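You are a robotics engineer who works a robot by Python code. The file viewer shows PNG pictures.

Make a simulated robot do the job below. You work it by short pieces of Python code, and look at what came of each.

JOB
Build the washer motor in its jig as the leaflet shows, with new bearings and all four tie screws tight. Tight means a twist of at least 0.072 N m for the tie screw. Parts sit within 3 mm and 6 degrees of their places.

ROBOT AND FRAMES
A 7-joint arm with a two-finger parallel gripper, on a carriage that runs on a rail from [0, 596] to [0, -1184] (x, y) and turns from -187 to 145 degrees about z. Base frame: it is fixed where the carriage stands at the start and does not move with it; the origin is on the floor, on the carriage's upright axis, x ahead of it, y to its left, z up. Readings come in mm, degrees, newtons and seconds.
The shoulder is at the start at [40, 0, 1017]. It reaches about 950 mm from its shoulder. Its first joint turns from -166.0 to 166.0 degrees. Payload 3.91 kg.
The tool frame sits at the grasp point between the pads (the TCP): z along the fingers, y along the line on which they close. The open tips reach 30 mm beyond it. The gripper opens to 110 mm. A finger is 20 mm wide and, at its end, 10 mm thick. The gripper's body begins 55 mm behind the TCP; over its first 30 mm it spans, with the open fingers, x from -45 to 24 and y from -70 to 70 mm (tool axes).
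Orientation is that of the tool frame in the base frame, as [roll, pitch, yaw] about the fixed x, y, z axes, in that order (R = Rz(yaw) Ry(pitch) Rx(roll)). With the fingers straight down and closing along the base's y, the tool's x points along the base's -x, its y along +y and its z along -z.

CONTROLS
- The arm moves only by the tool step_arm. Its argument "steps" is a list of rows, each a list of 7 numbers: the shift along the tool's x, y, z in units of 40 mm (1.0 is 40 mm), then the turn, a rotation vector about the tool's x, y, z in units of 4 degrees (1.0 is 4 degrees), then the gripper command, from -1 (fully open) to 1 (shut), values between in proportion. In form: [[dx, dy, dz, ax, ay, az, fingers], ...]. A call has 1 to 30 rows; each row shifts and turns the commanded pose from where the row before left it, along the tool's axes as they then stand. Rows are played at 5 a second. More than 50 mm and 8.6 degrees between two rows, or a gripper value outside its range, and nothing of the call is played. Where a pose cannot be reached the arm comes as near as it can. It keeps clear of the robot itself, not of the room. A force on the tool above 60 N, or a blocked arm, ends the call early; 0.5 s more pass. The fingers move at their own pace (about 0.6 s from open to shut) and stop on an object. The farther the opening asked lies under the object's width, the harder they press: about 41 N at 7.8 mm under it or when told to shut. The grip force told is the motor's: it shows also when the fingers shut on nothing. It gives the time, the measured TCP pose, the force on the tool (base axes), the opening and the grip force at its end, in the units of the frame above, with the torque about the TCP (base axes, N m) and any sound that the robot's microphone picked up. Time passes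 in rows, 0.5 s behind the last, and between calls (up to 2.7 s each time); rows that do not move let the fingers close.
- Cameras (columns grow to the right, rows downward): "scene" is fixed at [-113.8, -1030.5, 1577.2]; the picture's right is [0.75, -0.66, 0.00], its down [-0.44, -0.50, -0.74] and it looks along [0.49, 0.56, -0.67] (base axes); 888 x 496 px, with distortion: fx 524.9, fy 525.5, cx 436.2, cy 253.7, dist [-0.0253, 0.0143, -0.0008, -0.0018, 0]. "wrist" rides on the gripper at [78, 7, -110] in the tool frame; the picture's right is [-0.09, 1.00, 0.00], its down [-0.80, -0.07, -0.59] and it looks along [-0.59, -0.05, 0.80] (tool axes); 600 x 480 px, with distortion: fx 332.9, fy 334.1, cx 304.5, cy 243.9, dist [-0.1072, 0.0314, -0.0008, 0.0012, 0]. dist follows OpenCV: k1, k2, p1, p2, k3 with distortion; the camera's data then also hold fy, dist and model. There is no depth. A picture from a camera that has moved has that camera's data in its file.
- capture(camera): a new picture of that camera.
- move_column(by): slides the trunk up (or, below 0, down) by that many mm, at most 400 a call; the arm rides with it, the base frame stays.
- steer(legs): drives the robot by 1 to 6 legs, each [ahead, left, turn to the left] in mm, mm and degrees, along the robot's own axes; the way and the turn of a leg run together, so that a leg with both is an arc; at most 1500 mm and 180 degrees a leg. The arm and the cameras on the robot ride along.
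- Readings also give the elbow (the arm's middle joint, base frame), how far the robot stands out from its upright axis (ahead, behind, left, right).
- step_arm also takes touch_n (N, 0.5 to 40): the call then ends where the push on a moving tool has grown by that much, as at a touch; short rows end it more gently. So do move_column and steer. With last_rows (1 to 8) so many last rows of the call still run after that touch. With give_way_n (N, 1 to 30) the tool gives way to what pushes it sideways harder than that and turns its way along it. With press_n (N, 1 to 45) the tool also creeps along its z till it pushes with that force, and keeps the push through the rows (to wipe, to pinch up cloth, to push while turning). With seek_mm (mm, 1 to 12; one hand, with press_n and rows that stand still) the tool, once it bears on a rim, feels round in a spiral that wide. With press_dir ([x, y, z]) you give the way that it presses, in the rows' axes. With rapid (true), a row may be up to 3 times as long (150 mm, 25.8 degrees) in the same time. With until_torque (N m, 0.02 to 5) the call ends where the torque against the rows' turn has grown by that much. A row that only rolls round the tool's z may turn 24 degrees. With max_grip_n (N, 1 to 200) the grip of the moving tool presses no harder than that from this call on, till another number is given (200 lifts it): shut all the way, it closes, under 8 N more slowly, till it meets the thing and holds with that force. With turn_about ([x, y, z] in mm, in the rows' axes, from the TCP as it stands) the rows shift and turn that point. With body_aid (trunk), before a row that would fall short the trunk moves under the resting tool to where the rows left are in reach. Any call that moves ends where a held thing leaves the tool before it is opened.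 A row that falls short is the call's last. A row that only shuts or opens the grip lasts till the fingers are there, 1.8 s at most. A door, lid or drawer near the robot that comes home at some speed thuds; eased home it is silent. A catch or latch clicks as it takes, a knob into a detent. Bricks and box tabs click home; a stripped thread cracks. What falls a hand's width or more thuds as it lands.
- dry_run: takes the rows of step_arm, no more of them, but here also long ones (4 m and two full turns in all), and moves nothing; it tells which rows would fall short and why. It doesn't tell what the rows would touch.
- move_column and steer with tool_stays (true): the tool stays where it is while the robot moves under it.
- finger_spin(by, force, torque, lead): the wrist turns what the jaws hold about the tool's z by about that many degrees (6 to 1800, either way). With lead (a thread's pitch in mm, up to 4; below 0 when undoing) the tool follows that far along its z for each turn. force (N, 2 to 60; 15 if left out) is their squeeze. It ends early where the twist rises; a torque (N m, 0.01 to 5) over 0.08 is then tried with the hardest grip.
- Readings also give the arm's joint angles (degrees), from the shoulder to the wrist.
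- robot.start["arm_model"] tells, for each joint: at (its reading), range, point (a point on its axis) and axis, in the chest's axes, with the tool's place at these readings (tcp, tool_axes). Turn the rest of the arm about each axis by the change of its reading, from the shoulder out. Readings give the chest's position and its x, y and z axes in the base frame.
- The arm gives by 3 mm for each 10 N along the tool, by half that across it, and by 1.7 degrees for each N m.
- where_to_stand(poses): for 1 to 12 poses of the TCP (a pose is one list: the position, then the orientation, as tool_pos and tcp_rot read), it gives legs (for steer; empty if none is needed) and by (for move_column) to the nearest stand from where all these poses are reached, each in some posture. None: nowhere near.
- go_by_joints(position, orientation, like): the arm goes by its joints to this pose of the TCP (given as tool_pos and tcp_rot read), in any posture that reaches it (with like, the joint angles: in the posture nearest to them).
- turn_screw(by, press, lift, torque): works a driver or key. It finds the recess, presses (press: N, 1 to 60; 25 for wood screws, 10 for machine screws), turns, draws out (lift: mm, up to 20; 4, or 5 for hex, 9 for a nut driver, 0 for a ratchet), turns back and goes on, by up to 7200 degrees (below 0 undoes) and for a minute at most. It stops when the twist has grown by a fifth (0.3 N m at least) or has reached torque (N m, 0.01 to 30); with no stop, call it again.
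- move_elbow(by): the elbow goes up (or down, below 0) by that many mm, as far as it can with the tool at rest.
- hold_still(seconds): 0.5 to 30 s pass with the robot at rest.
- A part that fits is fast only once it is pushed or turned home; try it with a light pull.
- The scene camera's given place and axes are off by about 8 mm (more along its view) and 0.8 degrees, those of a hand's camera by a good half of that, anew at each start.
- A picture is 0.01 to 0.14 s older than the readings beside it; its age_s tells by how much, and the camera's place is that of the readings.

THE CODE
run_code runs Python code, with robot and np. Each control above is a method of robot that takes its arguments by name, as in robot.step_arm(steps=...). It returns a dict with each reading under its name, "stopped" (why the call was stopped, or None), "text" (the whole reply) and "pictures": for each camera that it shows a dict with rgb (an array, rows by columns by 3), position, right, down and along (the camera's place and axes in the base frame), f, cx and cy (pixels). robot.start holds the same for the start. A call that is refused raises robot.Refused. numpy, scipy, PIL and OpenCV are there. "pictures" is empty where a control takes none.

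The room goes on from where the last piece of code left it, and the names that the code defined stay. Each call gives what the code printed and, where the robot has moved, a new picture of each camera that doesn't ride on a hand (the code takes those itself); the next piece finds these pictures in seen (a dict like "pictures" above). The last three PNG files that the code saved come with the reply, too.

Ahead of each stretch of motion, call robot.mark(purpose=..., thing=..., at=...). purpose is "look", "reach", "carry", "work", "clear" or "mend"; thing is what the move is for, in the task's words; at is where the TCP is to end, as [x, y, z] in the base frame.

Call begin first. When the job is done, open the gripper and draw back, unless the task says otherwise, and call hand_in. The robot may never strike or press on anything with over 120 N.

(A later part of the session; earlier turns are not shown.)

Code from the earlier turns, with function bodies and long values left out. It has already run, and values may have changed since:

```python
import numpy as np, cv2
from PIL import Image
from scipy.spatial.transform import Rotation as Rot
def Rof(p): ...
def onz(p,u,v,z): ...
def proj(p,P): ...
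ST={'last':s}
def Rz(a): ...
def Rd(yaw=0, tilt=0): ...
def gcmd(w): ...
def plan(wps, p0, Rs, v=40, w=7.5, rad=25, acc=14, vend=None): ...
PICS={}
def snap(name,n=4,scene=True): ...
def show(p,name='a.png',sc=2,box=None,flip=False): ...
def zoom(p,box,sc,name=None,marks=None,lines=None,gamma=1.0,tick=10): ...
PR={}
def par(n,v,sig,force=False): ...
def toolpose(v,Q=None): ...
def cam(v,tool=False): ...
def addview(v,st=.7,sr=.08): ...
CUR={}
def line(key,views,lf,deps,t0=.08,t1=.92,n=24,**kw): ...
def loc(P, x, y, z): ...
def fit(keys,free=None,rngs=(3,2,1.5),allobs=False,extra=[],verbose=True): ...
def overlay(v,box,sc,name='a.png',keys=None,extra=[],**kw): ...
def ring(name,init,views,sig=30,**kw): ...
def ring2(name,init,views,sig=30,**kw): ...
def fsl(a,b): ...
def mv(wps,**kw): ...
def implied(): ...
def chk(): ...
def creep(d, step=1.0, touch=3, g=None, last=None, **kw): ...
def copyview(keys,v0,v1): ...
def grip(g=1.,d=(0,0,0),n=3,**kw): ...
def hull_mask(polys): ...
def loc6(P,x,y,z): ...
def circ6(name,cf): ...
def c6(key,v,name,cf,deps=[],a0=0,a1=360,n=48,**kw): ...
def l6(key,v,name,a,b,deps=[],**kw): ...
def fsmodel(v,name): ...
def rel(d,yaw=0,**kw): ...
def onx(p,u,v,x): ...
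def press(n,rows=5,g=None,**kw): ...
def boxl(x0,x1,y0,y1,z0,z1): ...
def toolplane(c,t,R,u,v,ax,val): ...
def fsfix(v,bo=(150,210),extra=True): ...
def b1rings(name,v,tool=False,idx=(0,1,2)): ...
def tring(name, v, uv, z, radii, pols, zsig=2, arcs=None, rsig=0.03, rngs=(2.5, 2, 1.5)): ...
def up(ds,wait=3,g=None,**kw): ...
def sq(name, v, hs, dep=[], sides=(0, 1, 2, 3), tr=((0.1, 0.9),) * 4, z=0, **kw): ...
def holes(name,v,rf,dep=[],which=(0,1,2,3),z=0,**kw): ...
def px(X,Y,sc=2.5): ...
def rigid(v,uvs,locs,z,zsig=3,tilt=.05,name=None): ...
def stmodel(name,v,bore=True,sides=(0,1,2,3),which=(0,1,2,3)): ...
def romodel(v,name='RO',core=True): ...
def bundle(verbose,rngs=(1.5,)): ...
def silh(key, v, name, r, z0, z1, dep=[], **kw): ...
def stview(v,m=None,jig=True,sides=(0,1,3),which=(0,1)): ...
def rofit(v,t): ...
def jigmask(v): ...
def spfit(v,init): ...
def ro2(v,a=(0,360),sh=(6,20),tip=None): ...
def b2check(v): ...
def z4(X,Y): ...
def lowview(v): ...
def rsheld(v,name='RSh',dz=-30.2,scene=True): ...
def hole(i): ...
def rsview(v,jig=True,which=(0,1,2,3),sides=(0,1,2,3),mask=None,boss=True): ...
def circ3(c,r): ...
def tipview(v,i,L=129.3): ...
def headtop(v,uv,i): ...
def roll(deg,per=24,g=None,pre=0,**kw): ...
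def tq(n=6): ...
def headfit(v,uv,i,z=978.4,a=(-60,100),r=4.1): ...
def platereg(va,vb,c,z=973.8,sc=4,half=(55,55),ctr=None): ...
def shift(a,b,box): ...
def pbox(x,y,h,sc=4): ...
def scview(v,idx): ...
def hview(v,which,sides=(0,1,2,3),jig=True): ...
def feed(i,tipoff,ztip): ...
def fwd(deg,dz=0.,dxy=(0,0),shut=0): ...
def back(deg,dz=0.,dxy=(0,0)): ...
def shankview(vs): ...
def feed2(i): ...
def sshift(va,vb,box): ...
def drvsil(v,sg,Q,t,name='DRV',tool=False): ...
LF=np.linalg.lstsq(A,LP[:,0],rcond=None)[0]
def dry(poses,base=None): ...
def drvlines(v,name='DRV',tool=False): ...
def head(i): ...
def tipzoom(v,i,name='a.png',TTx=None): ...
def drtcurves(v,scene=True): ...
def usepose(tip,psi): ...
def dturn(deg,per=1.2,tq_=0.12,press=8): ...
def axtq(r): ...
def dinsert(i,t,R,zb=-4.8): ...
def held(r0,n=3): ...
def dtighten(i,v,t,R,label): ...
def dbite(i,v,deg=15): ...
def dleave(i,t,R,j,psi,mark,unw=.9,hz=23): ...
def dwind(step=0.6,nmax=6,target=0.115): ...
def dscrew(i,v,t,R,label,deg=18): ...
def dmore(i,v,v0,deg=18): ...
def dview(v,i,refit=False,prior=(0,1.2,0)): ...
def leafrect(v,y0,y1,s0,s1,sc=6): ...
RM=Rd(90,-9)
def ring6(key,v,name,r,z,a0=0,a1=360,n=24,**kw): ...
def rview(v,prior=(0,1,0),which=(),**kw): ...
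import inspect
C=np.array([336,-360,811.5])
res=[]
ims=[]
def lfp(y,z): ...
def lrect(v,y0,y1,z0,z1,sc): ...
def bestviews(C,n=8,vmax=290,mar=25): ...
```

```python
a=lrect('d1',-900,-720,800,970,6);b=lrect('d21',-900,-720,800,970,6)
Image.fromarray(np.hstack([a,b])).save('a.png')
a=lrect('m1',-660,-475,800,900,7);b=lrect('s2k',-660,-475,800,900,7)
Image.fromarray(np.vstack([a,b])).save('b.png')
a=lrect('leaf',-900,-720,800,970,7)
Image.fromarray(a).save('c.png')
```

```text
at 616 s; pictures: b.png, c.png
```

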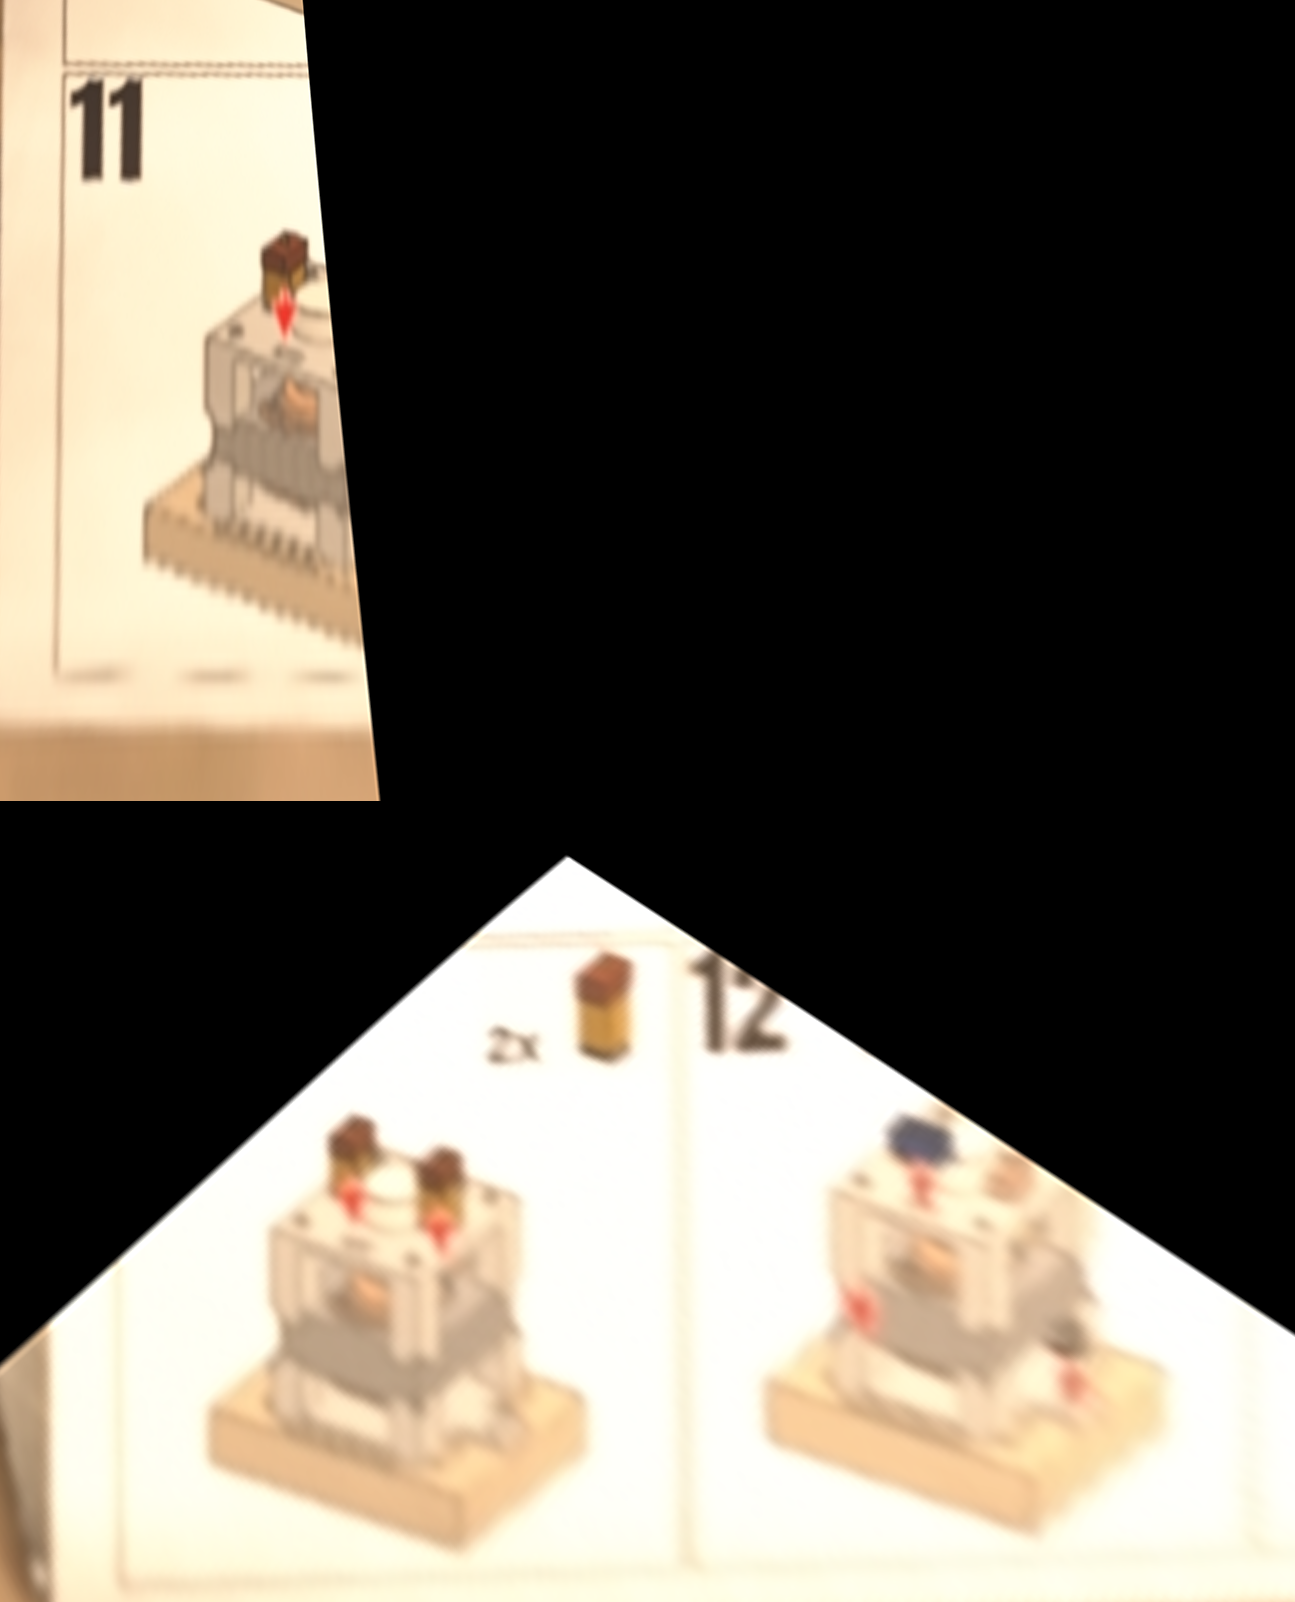

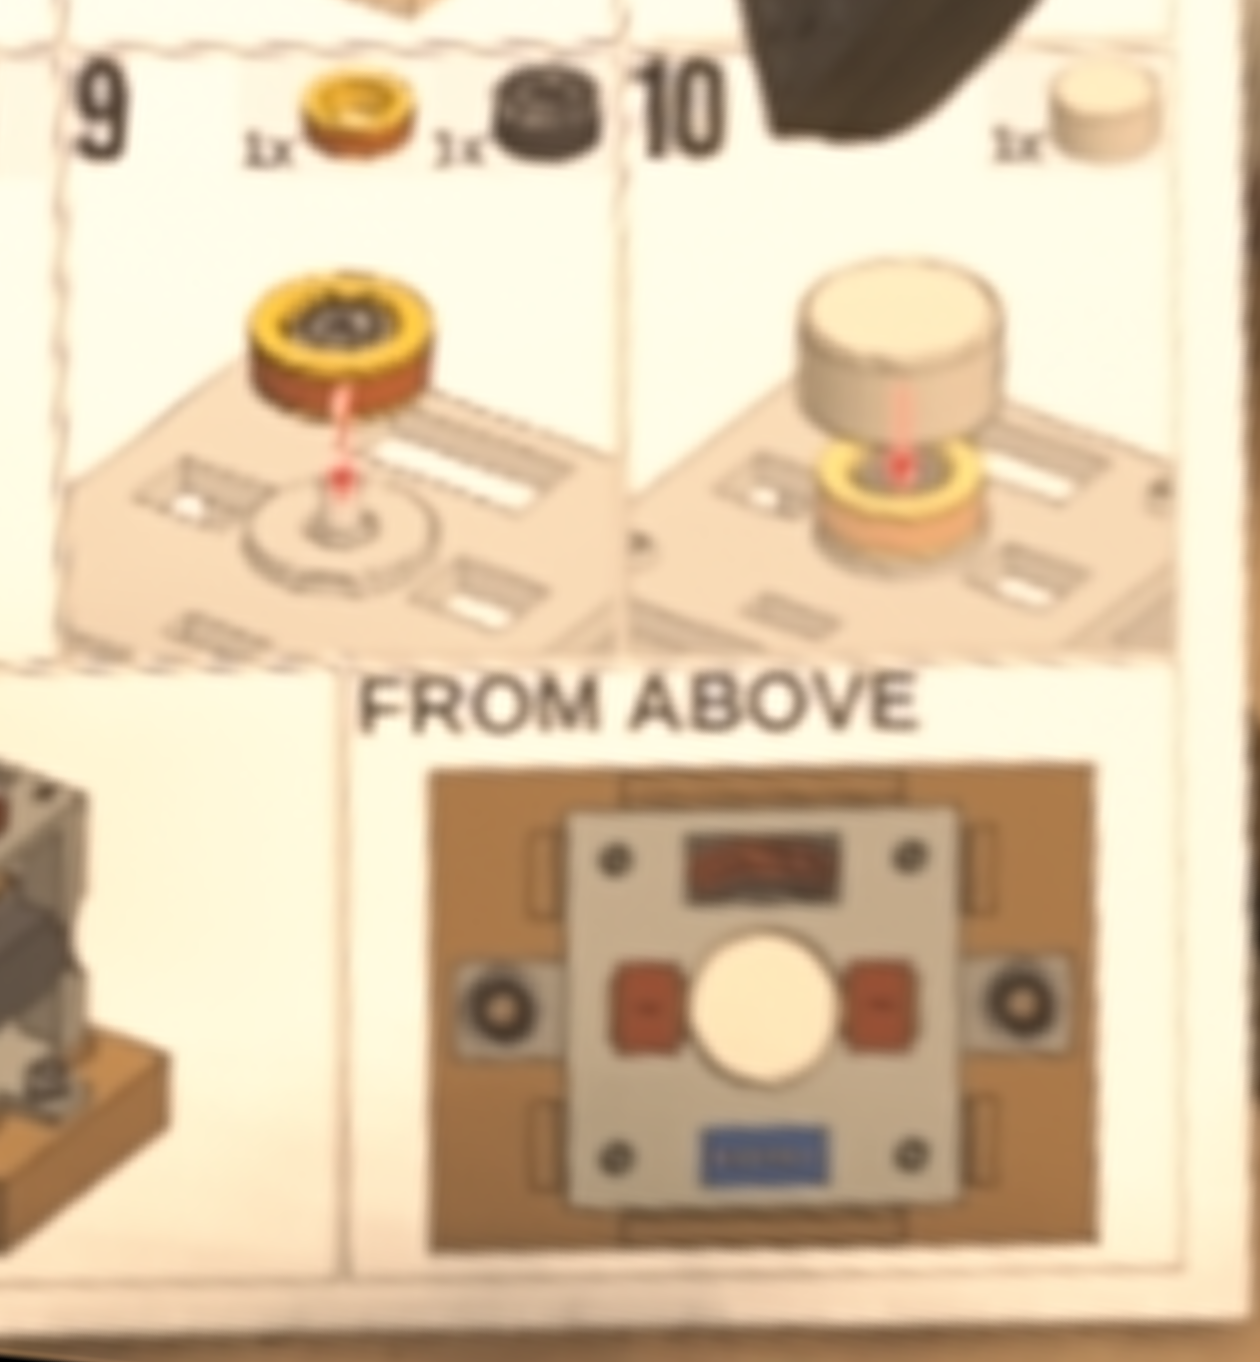

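```python
def boxpts(x0,x1,y0,y1,z0,z1,s=4.):
    ax=[np.linspace(a,b,max(2,int(np.ceil(abs(b-a)/s))+1)) for a,b in((x0,x1),(y0,y1),(z0,z1))]
    G=np.stack(np.meshgrid(*ax,indexing='ij'),-1)
    m=np.zeros(G.shape[:3],bool);m[[0,-1]]=1;m[:,[0,-1]]=1;m[:,:,[0,-1]]=1
    return G[m]
def handpts(w):
    H={}
    H['tip']=np.vstack([boxpts(-10,10,s*w/2,s*(w/2+10),3,30,2) for s in(1,-1)])
    H['fing']=np.vstack([boxpts(-10,10,s*w/2,s*(w/2+15.5),-55,3,3) for s in(1,-1)])
    yb=max(57,w/2+16)
    H['body']=boxpts(-24,24,-yb,yb,-85,-55)
    H['box']=boxpts(-45,-24,-13,13,-85,-61)
    H['house']=boxpts(-45,40,-65,65,-140,-85,6)
    H['cam']=boxpts(40,102,-20,34,-137,-101,5)
    a=np.radians(np.arange(0,360,15));H['wrist']=np.vstack([np.stack([48*np.cos(a),48*np.sin(a),np.full_like(a,z)],1) for z in np.arange(-255,-139,10)])
    return H
def sdbox(P,c,h,yaw=0):
    q=np.abs((P-np.array(c))@Rz(yaw))-np.array(h);return np.linalg.norm(np.maximum(q,0),axis=1)+np.minimum(q.max(1),0)
def sdcyl(P,c,r,z0,z1):
    q=np.stack([np.hypot(P[:,0]-c[0],P[:,1]-c[1])-r,np.abs(P[:,2]-(z0+z1)/2)-(z1-z0)/2],1);return np.linalg.norm(np.maximum(q,0),axis=1)+np.minimum(q.max(1),0)
W={'table':lambda P:P[:,2]-799.6,
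 'jig':lambda P:sdbox(P,(419.9,-473.5,820),(67.7,94.6,20)),
 'motor':lambda P:sdbox(P,(420.5,-473,907),(55.9,55.9,67)),
 'heads':lambda P:np.min([sdcyl(P,(420.5+a*41.9,-473+b*41.9),4.5,973,978.4) for a in(-1,1) for b in(-1,1)],0),
 'top':lambda P:np.minimum(sdcyl(P,(420,-473.1),19,973,978),sdcyl(P,(420,-473.1),10.2,973,988.5)),
 'ears':lambda P:sdbox(P,(420.3,-472.8,844.3),(13.6,87.3,4)),
 'leaf':lambda P:np.where((P[:,1]<-470)&(P[:,1]>-905)&(P[:,2]<1075),(LF[0]+LF[1]*(P[:,1]+700)+LF[2]*(P[:,2]-800)-P[:,0])/1.146,99),
 'posts':lambda P:np.min([sdcyl(P,(435.3,y),7,800,872) for y in(-623.2,-663.4,-703.5,-743)],0),
 'blk':lambda P:sdbox(P,(352,-93,826),(40,40,27))}
def clear(p,R,w,skip=(),show=True,n=5):
    H=handpts(w);out=[]
    for hk,Q in H.items():
        P=np.array(p)+Q@R.T
        for wk,f in W.items():
            if wk in skip or (hk,wk) in skip: continue
            out.append((round(float(f(P).min()),1),hk,wk))
    out.sort()
    if show: print(out[:n])
    return out
def clearpath(wps,w,skip=(),base=None,**kw):
    p,R=ST['cmd'] if base is None else base
    path,tt=plan(wps,p,R,v=12,w=3,rad=kw.get('rad',25),acc=50);best={}
    for i,(q,Rq) in enumerate(path):
        for d,hk,wk in clear(q,Rq,w,skip,False):
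            if d<best.get(wk,(999,))[0]: best[wk]=(d,hk,q.round().tolist())
    for k,b in sorted(best.items(),key=lambda a:a[1][0])[:6]: print('  ',k,b)
for yaw in(-20,-30,-40,-50,-60): print(yaw,end=' ');clear((336,-360,831.5),Rd(yaw),52)
t,R=toolpose('m10');print(t,ST['cmd'][0])
RC=Rd(-35)
wp=[(np.array([420,-466,1052.]),RM),(np.array([340,-365,1030.]),Rd(-5)),(np.array([336,-361,880.]),RC)]
clearpath(wp,52,rad=40)
dry(wp+[(np.array([336,-361,831.]),RC),(np.array([336,-361,1040.]),RC),(np.array([420,-473,1040.]),Rd(-10)),(np.array([420,-473,1009.]),Rd(-10))])
```

```text
-20 [(1.9, 'tip', 'table'), (2.5, 'house', 'motor'), (14.9, 'house', 'heads'), (15.7, 'fing', 'jig'), (15.7, 'tip', 'jig')]
-30 [(1.9, 'tip', 'table'), (8.3, 'house', 'motor'), (16.4, 'wrist', 'motor'), (20.5, 'fing', 'jig'), (20.5, 'tip', 'jig')]
-40 [(1.9, 'tip', 'table'), (13.7, 'house', 'motor'), (17.3, 'wrist', 'motor'), (18.4, 'box', 'motor'), (25.3, 'fing', 'jig')]
-50 [(1.9, 'tip', 'table'), (16.1, 'wrist', 'motor'), (17.2, 'box', 'motor'), (17.4, 'house', 'motor'), (28.0, 'fing', 'jig')]
-60 [(1.9, 'tip', 'table'), (16.4, 'wrist', 'motor'), (18.8, 'box', 'motor'), (18.9, 'house', 'motor'), (23.2, 'fing', 'jig')]
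[ 419.92 -467.41 1010.92] [ 419.9  -467.47 1013.79]
   motor (9.4, 'house', [336.0, -361.0, 890.0])
   top (16.8, 'tip', [420.0, -467.0, 1024.0])
   heads (23.8, 'house', [337.0, -362.0, 902.0])
   jig (25.0, 'tip', [336.0, -361.0, 880.0])
   table (50.4, 'tip', [336.0, -361.0, 880.0])
   ears (62.2, 'tip', [336.0, -361.0, 880.0])
every row is in reach
at 616 s; pictures: scene
```

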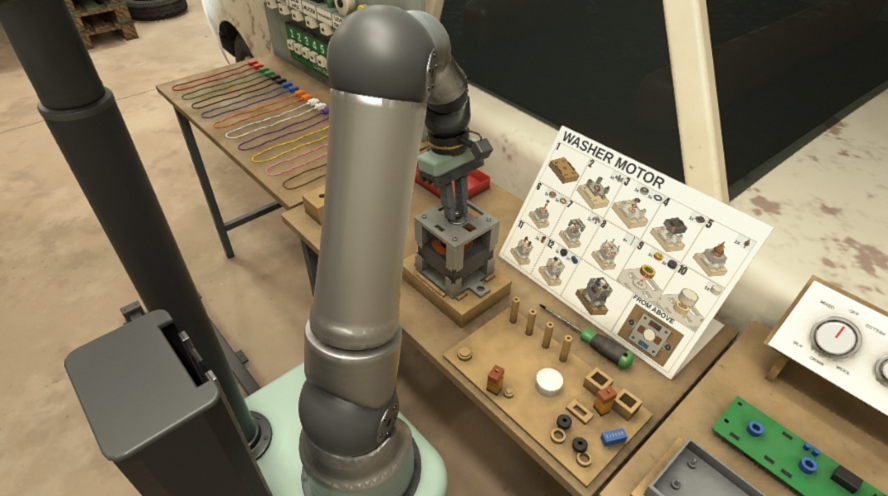

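```python
robot.mark(purpose='clear',thing='tacho magnet',at=[420,-466,1050])
r=grip(gcmd(52),d=(0,0,-0.6),n=2,max_grip_n=200)
t,R=toolpose('m10');ST['cmd']=(t,ST['cmd'][1])
RC=Rd(-45)
robot.mark(purpose='reach',thing='tacho coil',at=[336,-360,831])
wp=[(np.array([420,-466,1052.]),RM),(np.array([340,-365,1030.]),Rd(-15)),(np.array([336,-361,930.]),RC),(np.array([336,-361,856.]),RC)]
r=mv(wp,rad=40,v=40,w=8)
snap('c1');chk()
show(PICS['c1'],'a.png',2)
```

```text
t 616.3 pos [420.3, -469.6, 1011.8] rot [-179.9, -9.2, -90.0] F [-0.9, 0.1, -0.7] T [0.0, -0.02, 0.01] w 52.2 gf 0.1 stop None
   > joints allow a turn about the tool's z of: [230.0, -130.0]
   > stops so far: 2
t 621.4 pos [336.5, -362.0, 857.3] rot [179.9, -0.1, 134.8] F [-0.6, 0.0, 0.4] T [-0.01, 0.02, 0.0] w 52.2 gf 0.1 stop None
   > joints allow a turn about the tool's z of: [130.0, -320.0]
   > stops so far: 2
  cmd [ 336. -361.  856.] pic-cmd [ 0.71 -1.83 -0.61] rot [ 0.27 -0.08  0.01] read-cmd [ 0.5 -1.   1.3]
at 621 s; pictures: scene, a.png
```

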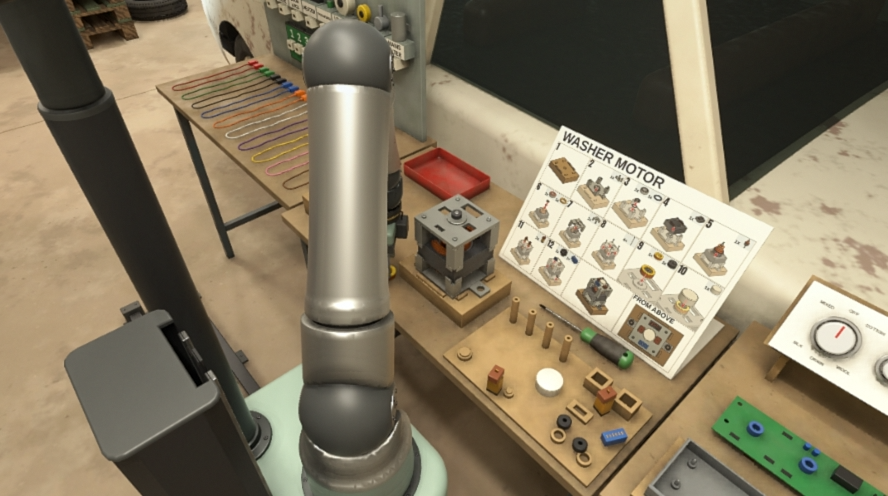

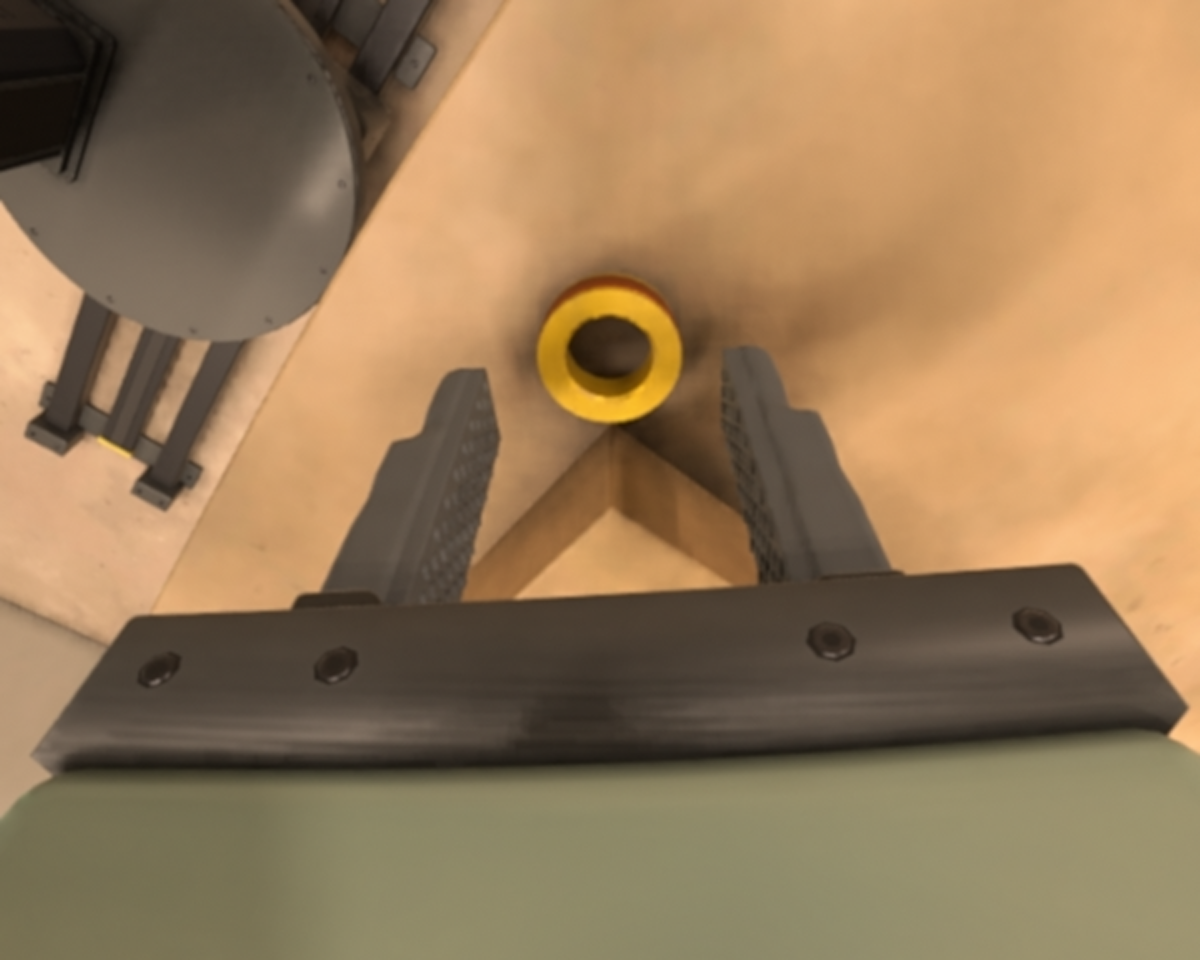

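```python
addview('c1')
ks=copyview([('COILo','b1'),('COILi','b1')],'b1','c1')
print(ks)
fit(ks,free=['v_c1'],rngs=(8,4,2,1.5))
print(PR['v_c1'],toolpose('c1')[0],ST['cmd'][0])
overlay('c1',(240,110,370,240),7,'a.png');
```

```text
[('COILo', 'c1'), ('COILi', 'c1')]
v_c1 [ 0.37  0.25  0.11  0.   -0.   -0.  ] +- [0.19 0.21 0.49 0.08 0.08 0.08]
[ 0.37  0.25  0.11  0.   -0.   -0.  ] [ 337.08 -362.58  855.5 ] [ 336. -361.  856.]
at 621 s; pictures: a.png
```

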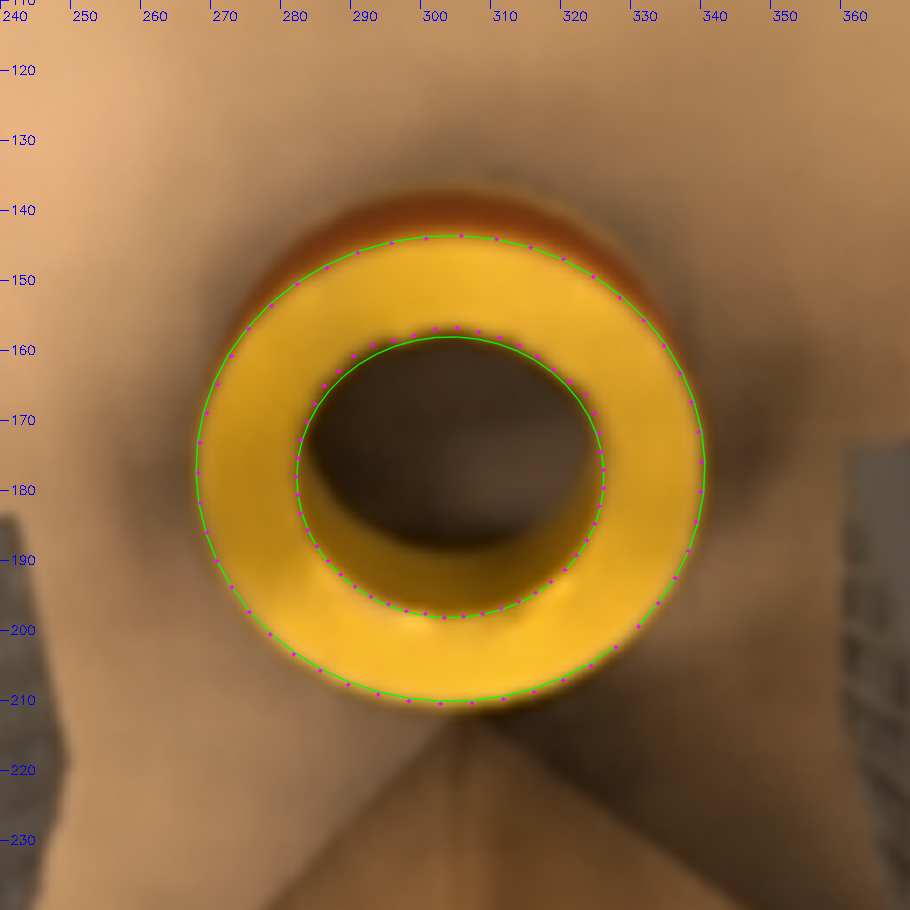

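```python
ST['cmd']=(toolpose('c1')[0],RC)
r=mv([(np.array([335.9,-360.2,831.8]),RC)],v=15)
r=grip(1.0,n=3)
snap('c2',scene=False);chk()
show(PICS['c2'],'a.png',2)
```

```text
t 622.2 pos [336.3, -362.1, 831.4] rot [179.9, -0.1, 134.8] F [-0.1, -0.2, 0.3] T [0.01, 0.0, -0.01] w 52.2 gf 0.1 stop None
   > joints allow a turn about the tool's z of: [130.0, -320.0]
   > stops so far: 2
t 623.2 pos [336.2, -362.1, 831.5] rot [179.9, -0.1, 134.8] F [-0.1, 0.1, 0.1] T [0.02, 0.02, -0.02] w 34.6 gf 40.9 stop None
   > mean force: [0.03, -0.03, 0.26]
   > joints allow a turn about the tool's z of: [130.0, -320.0]
   > stops so far: 2
  cmd [ 335.9 -360.2  831.8] pic-cmd [ 0.08 -0.83  0.29] rot [ 0.29  0.01 -0.04] read-cmd [ 0.3 -1.9 -0.3]
at 623 s; pictures: scene, a.png
```

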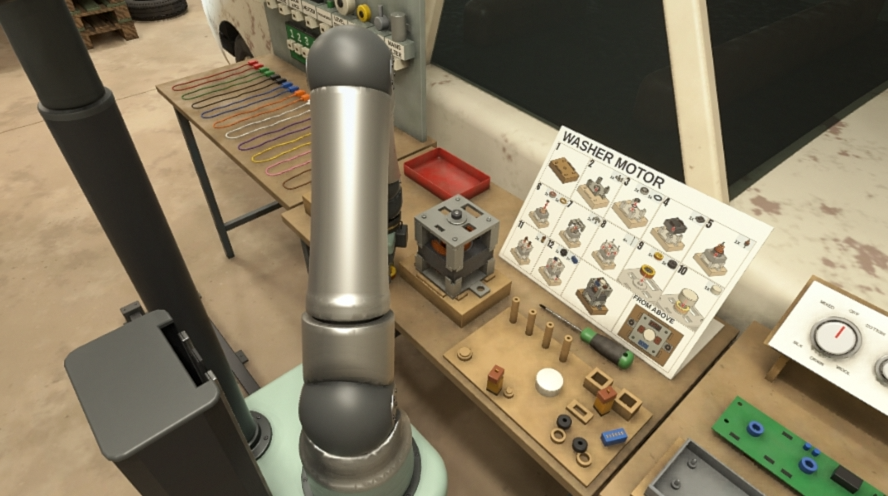

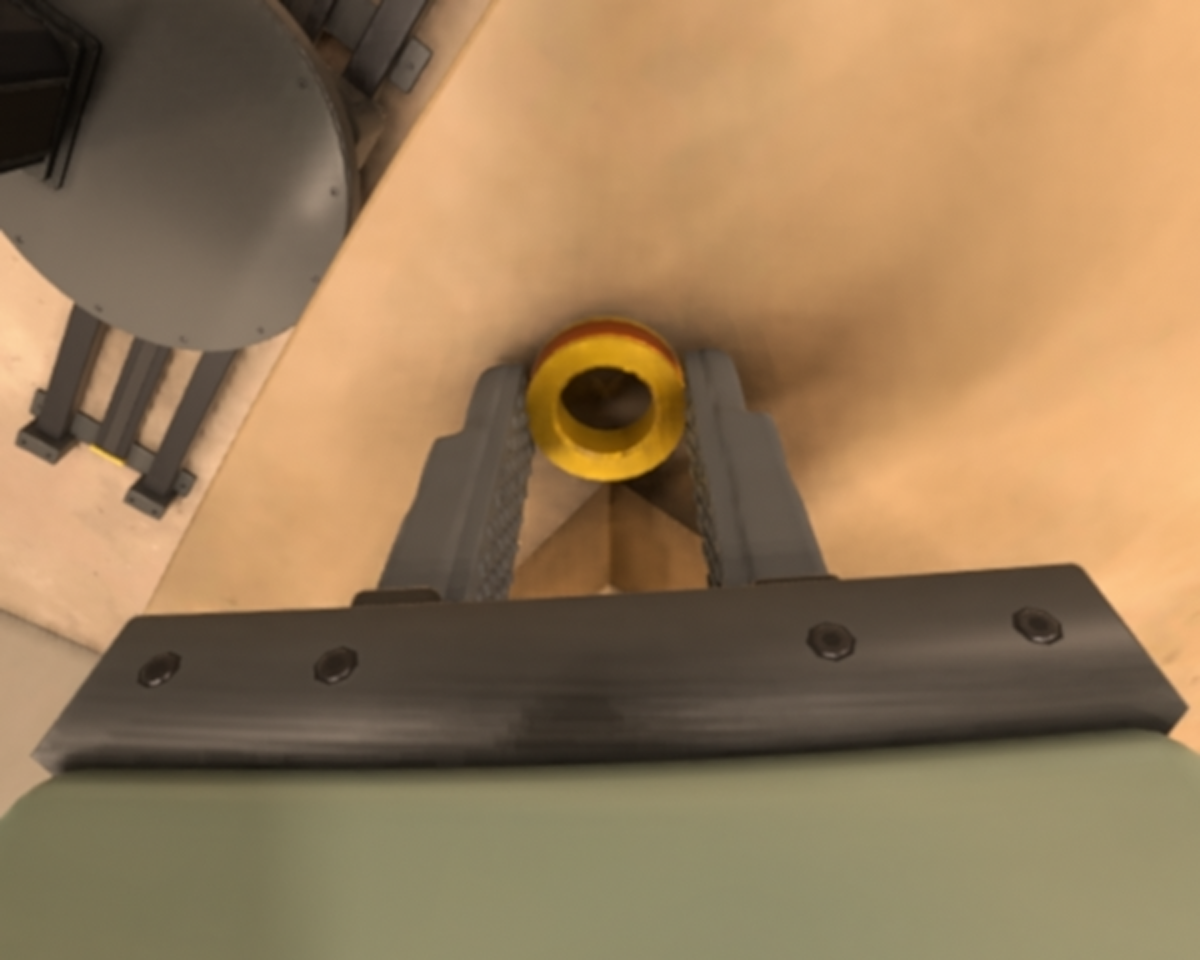

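```python
R0_=Rd(0)
wp=[(np.array([335.9,-360.2,930.]),RC),(np.array([338,-363,1042.]),Rd(-30)),(np.array([420,-473.6,1042.]),R0_),(np.array([420,-473.6,1026.]),R0_)]
clearpath(wp,36,rad=30)
robot.mark(purpose='carry',thing='tacho coil',at=[420,-473,1010])
r=mv(wp,rad=30,v=36)
snap('c3');chk()
show(PICS['c3'],'a.png',2)
```

```text
top (10.5, 'tip', [420.0, -474.0, 1026.0])
   table (12.8, 'tip', [336.0, -360.0, 842.0])
   motor (15.7, 'house', [336.0, -360.0, 842.0])
   jig (22.0, 'fing', [336.0, -360.0, 842.0])
   heads (30.9, 'house', [336.0, -360.0, 842.0])
   ears (58.0, 'fing', [336.0, -360.0, 842.0])
t 626.2 pos [418.3, -473.8, 1026.1] rot [180.0, 0.1, 179.6] F [-0.5, -0.8, 0.2] T [0.04, 0.02, -0.03] w 34.6 gf 40.6 stop None
   > joints allow a turn about the tool's z of: [150.0, -210.0]
   > stops so far: 2
  cmd [ 420.  -473.6 1026. ] pic-cmd [-1.33  0.42  0.13] rot [-0.07 -0.16 -0.33] read-cmd [-1.7 -0.2  0.1]
at 626 s; pictures: scene, a.png
```

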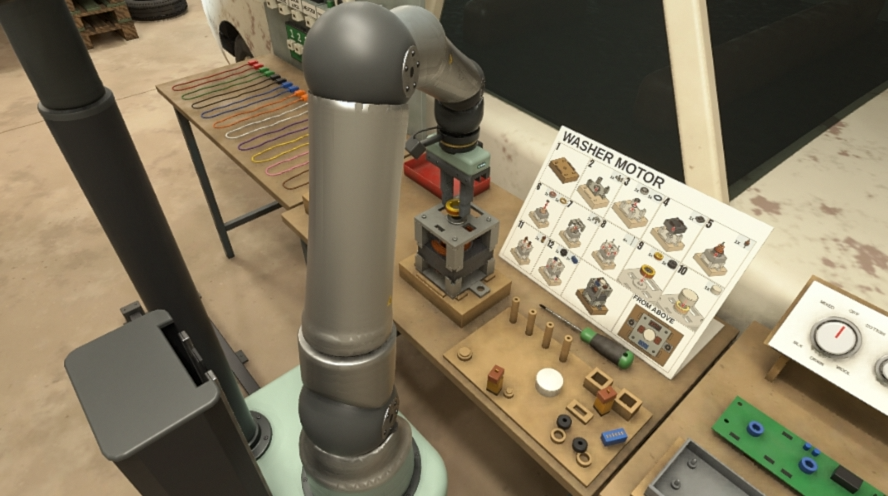

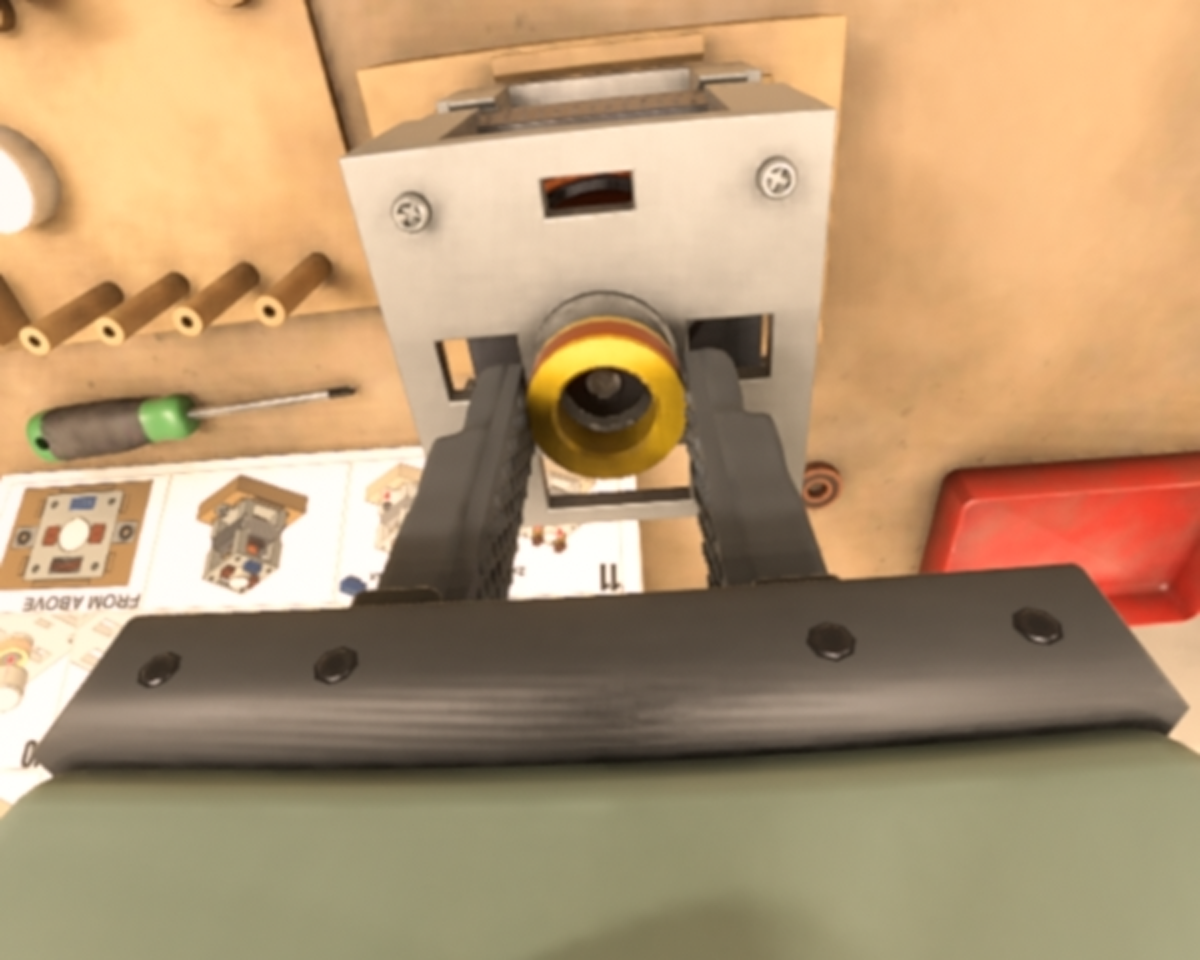

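```python
t,R=rview('c3',prior=(0,0,0))
print('tool',t,np.degrees(Rot.from_matrix(R@R0_.T).as_rotvec()))
addview('c2')
for v in('c2','c3'):
    par('CT'+v,[0.5,0,20,0,0,0],np.array([3,3,1,2,1,.01]),force=True)
    ks=ring6('CTo',v,'CT'+v,18.08,0,n=48,tool=True,mask='none')+ring6('CTi',v,'CT'+v,10.92,0,n=36,tool=True,mask='none')
    fit(ks,free=['CT'+v],rngs=(4,2,1.5))
a=overlay('c3',(160,20,440,280),4,None);b=overlay('c3',(255,140,355,250),9,None)
Image.fromarray(a).save('a.png');Image.fromarray(b).save('b.png')
```

```text
v_c3 [-0.24  1.13  0.29  0.    0.01  0.07] +- [0.11 0.12 0.17 0.08 0.07 0.07]
tool [ 418.43 -472.05 1026.42] [-0.06 -0.15 -0.26]
CTc2 [ 1.13  0.11 19.68  1.07 -1.03 -0.  ] +- [0.38 0.12 0.64 1.16 0.78 0.01]
CTc3 [ 0.52 -0.12 20.27 -0.34 -0.26  0.  ] +- [0.38 0.12 0.64 1.11 0.74 0.01]
at 626 s; pictures: a.png, b.png
```

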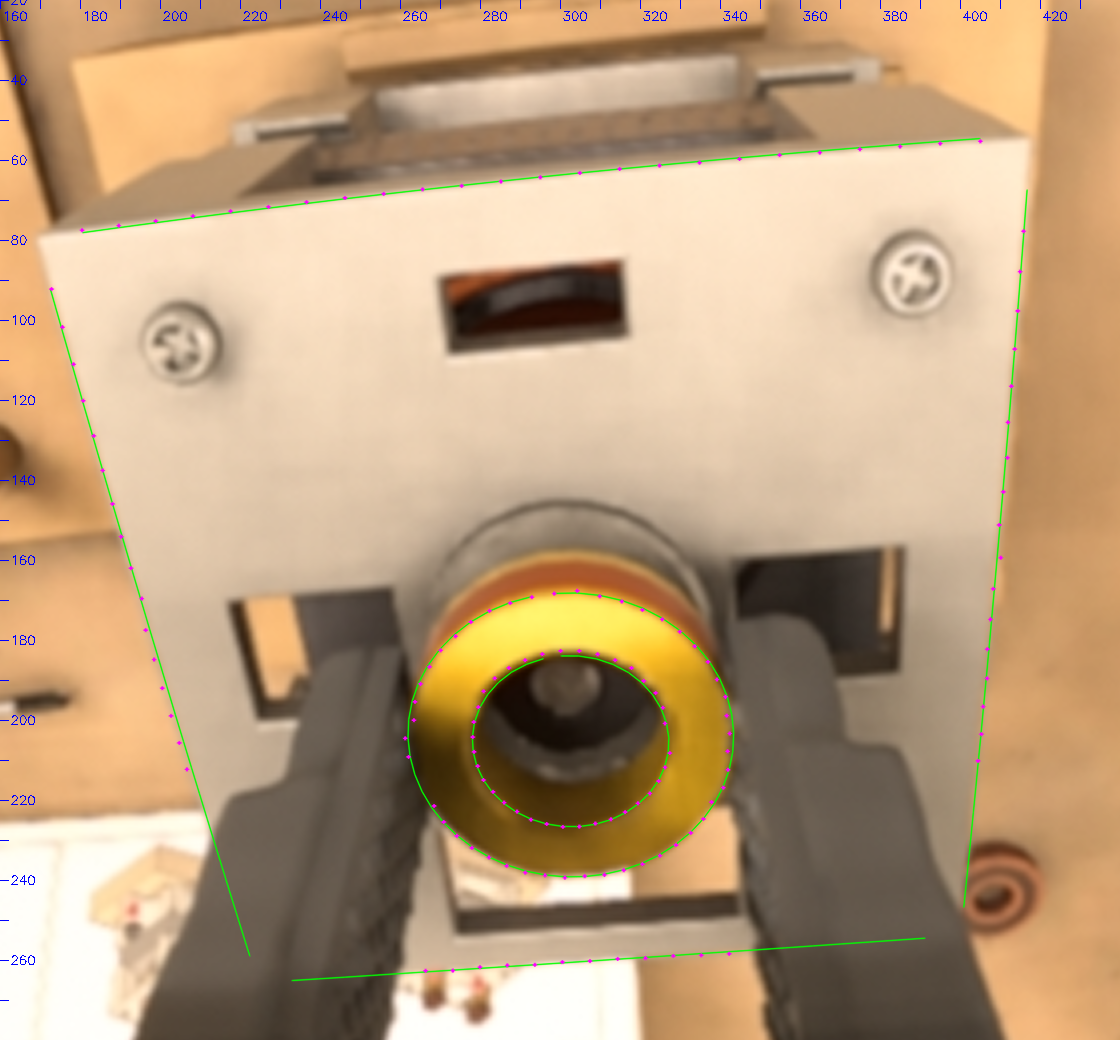

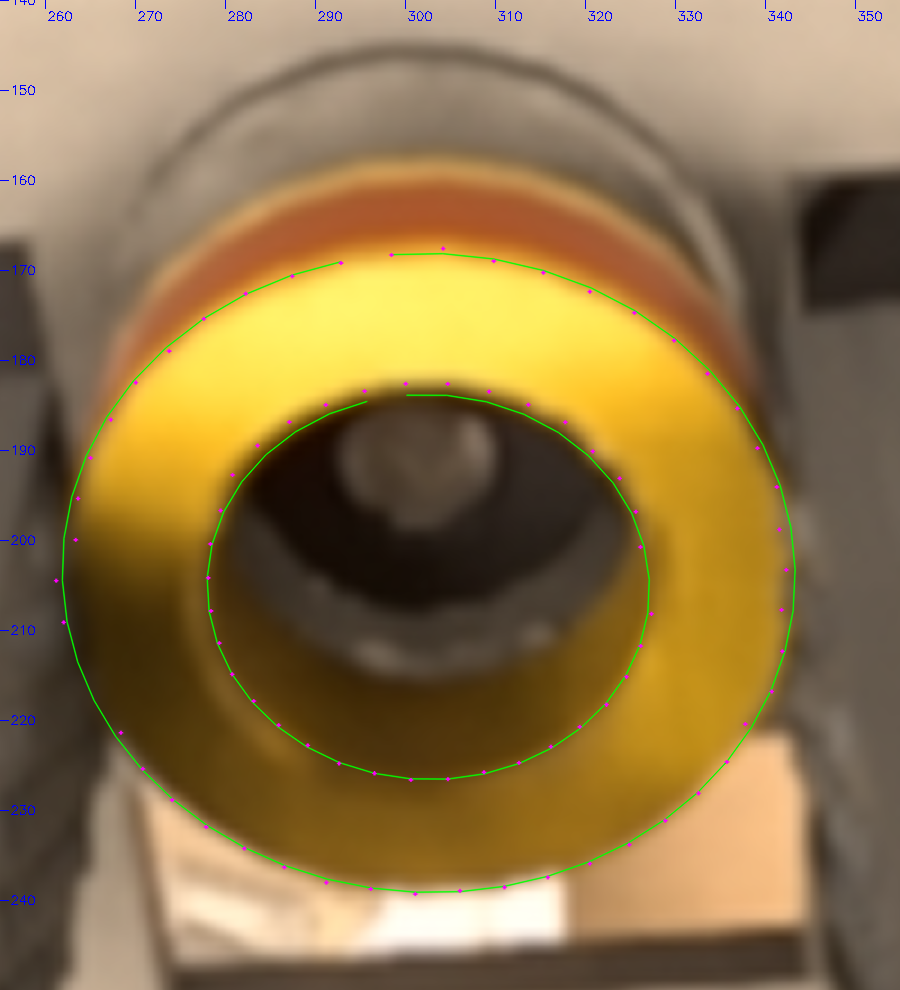

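```python
v='c3'
par('CTh',[12.0],.5,force=True)
ks=[('CTo',v),('CTi',v)]+ring6('CTob',v,'CTc3',18.08,lambda Q:Q['CTh'][0],a0=-50,a1=50,n=16,tool=True,mask='none',dep=['CTh'])+ring6('CTib',v,'CTc3',10.92,lambda Q:Q['CTh'][0],a0=130,a1=230,n=16,tool=True,mask='none',dep=['CTh'])
fit(ks,free=['CTc3','CTh'],rngs=(2.5,2,1.5))
t,R=toolpose(v);Cb=t+R@loc6(PR['CTc3'],0,0,PR['CTh'][0]);print('coil bottom',Cb,'top',t+R@PR['CTc3'][:3])
print('shaft tip',onz(cam(v),301.3,190.6,988.3))
overlay(v,(255,140,355,250),9,'b.png',extra=[circ3([420,-473.1,988.3],4.0),circ3([420,-473.1,986],10.1),circ3([420.6,-473.05,978],19)]);
```

```text
CTc3 [ 0.73 -0.1  20.03 -0.05 -1.4   0.  ] +- [0.27 0.12 0.49 0.81 0.66 0.01]
CTh [10.96] +- [0.31]
coil bottom [ 418.05 -472.17  995.43] top [ 417.76 -472.17 1006.39]
shaft tip [ 419.73 -473.2   988.3 ]
at 626 s; pictures: b.png
```

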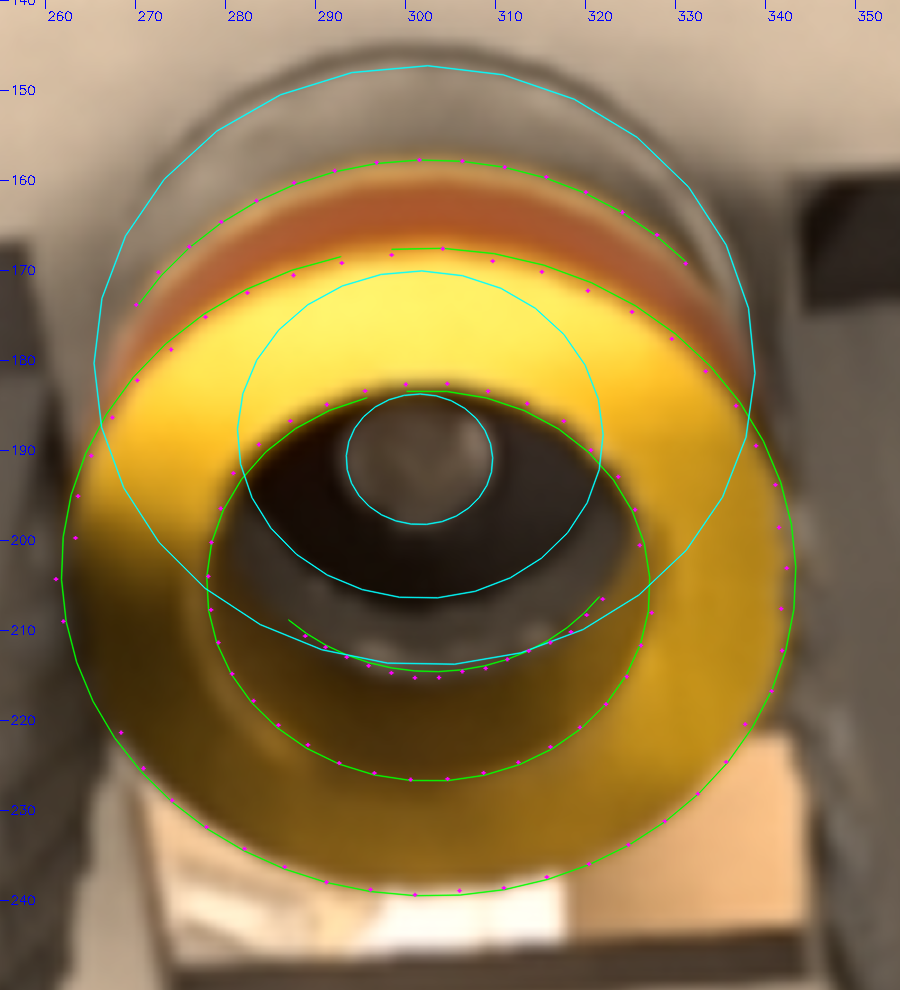

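```python
t,R=toolpose('c3');ST['cmd']=(t,R0_)
r=mv([(t+[2.2,-0.95,-6.5],R0_)],v=6)
snap('c4',scene=False)
t,R=rview('c4',prior=(-.2,1.1,.3));print(t,'coil bottom',t+R@loc6(PR['CTc3'],0,0,11.5))
overlay('c4',(255,140,355,250),9,'b.png',extra=[circ3([420,-473.1,988.3],4.0),circ3([420,-473.1,986],10.1),circ3([420.6,-473.05,978],19)]);
```

```text
t 627.0 pos [422.1, -476.1, 1019.8] rot [180.0, 0.1, 179.5] F [0.1, -1.0, -0.9] T [-0.02, -0.02, 0.0] w 34.6 gf 41.4 stop None
   > joints allow a turn about the tool's z of: [150.0, -210.0]
   > stops so far: 2
v_c4 [-1.86  1.42 -1.02  0.01  0.03  0.07] +- [0.1  0.12 0.16 0.08 0.07 0.07]
[ 421.15 -472.81 1019.73] coil bottom [ 420.79 -472.87  988.2 ]
at 627 s; pictures: scene, b.png
```

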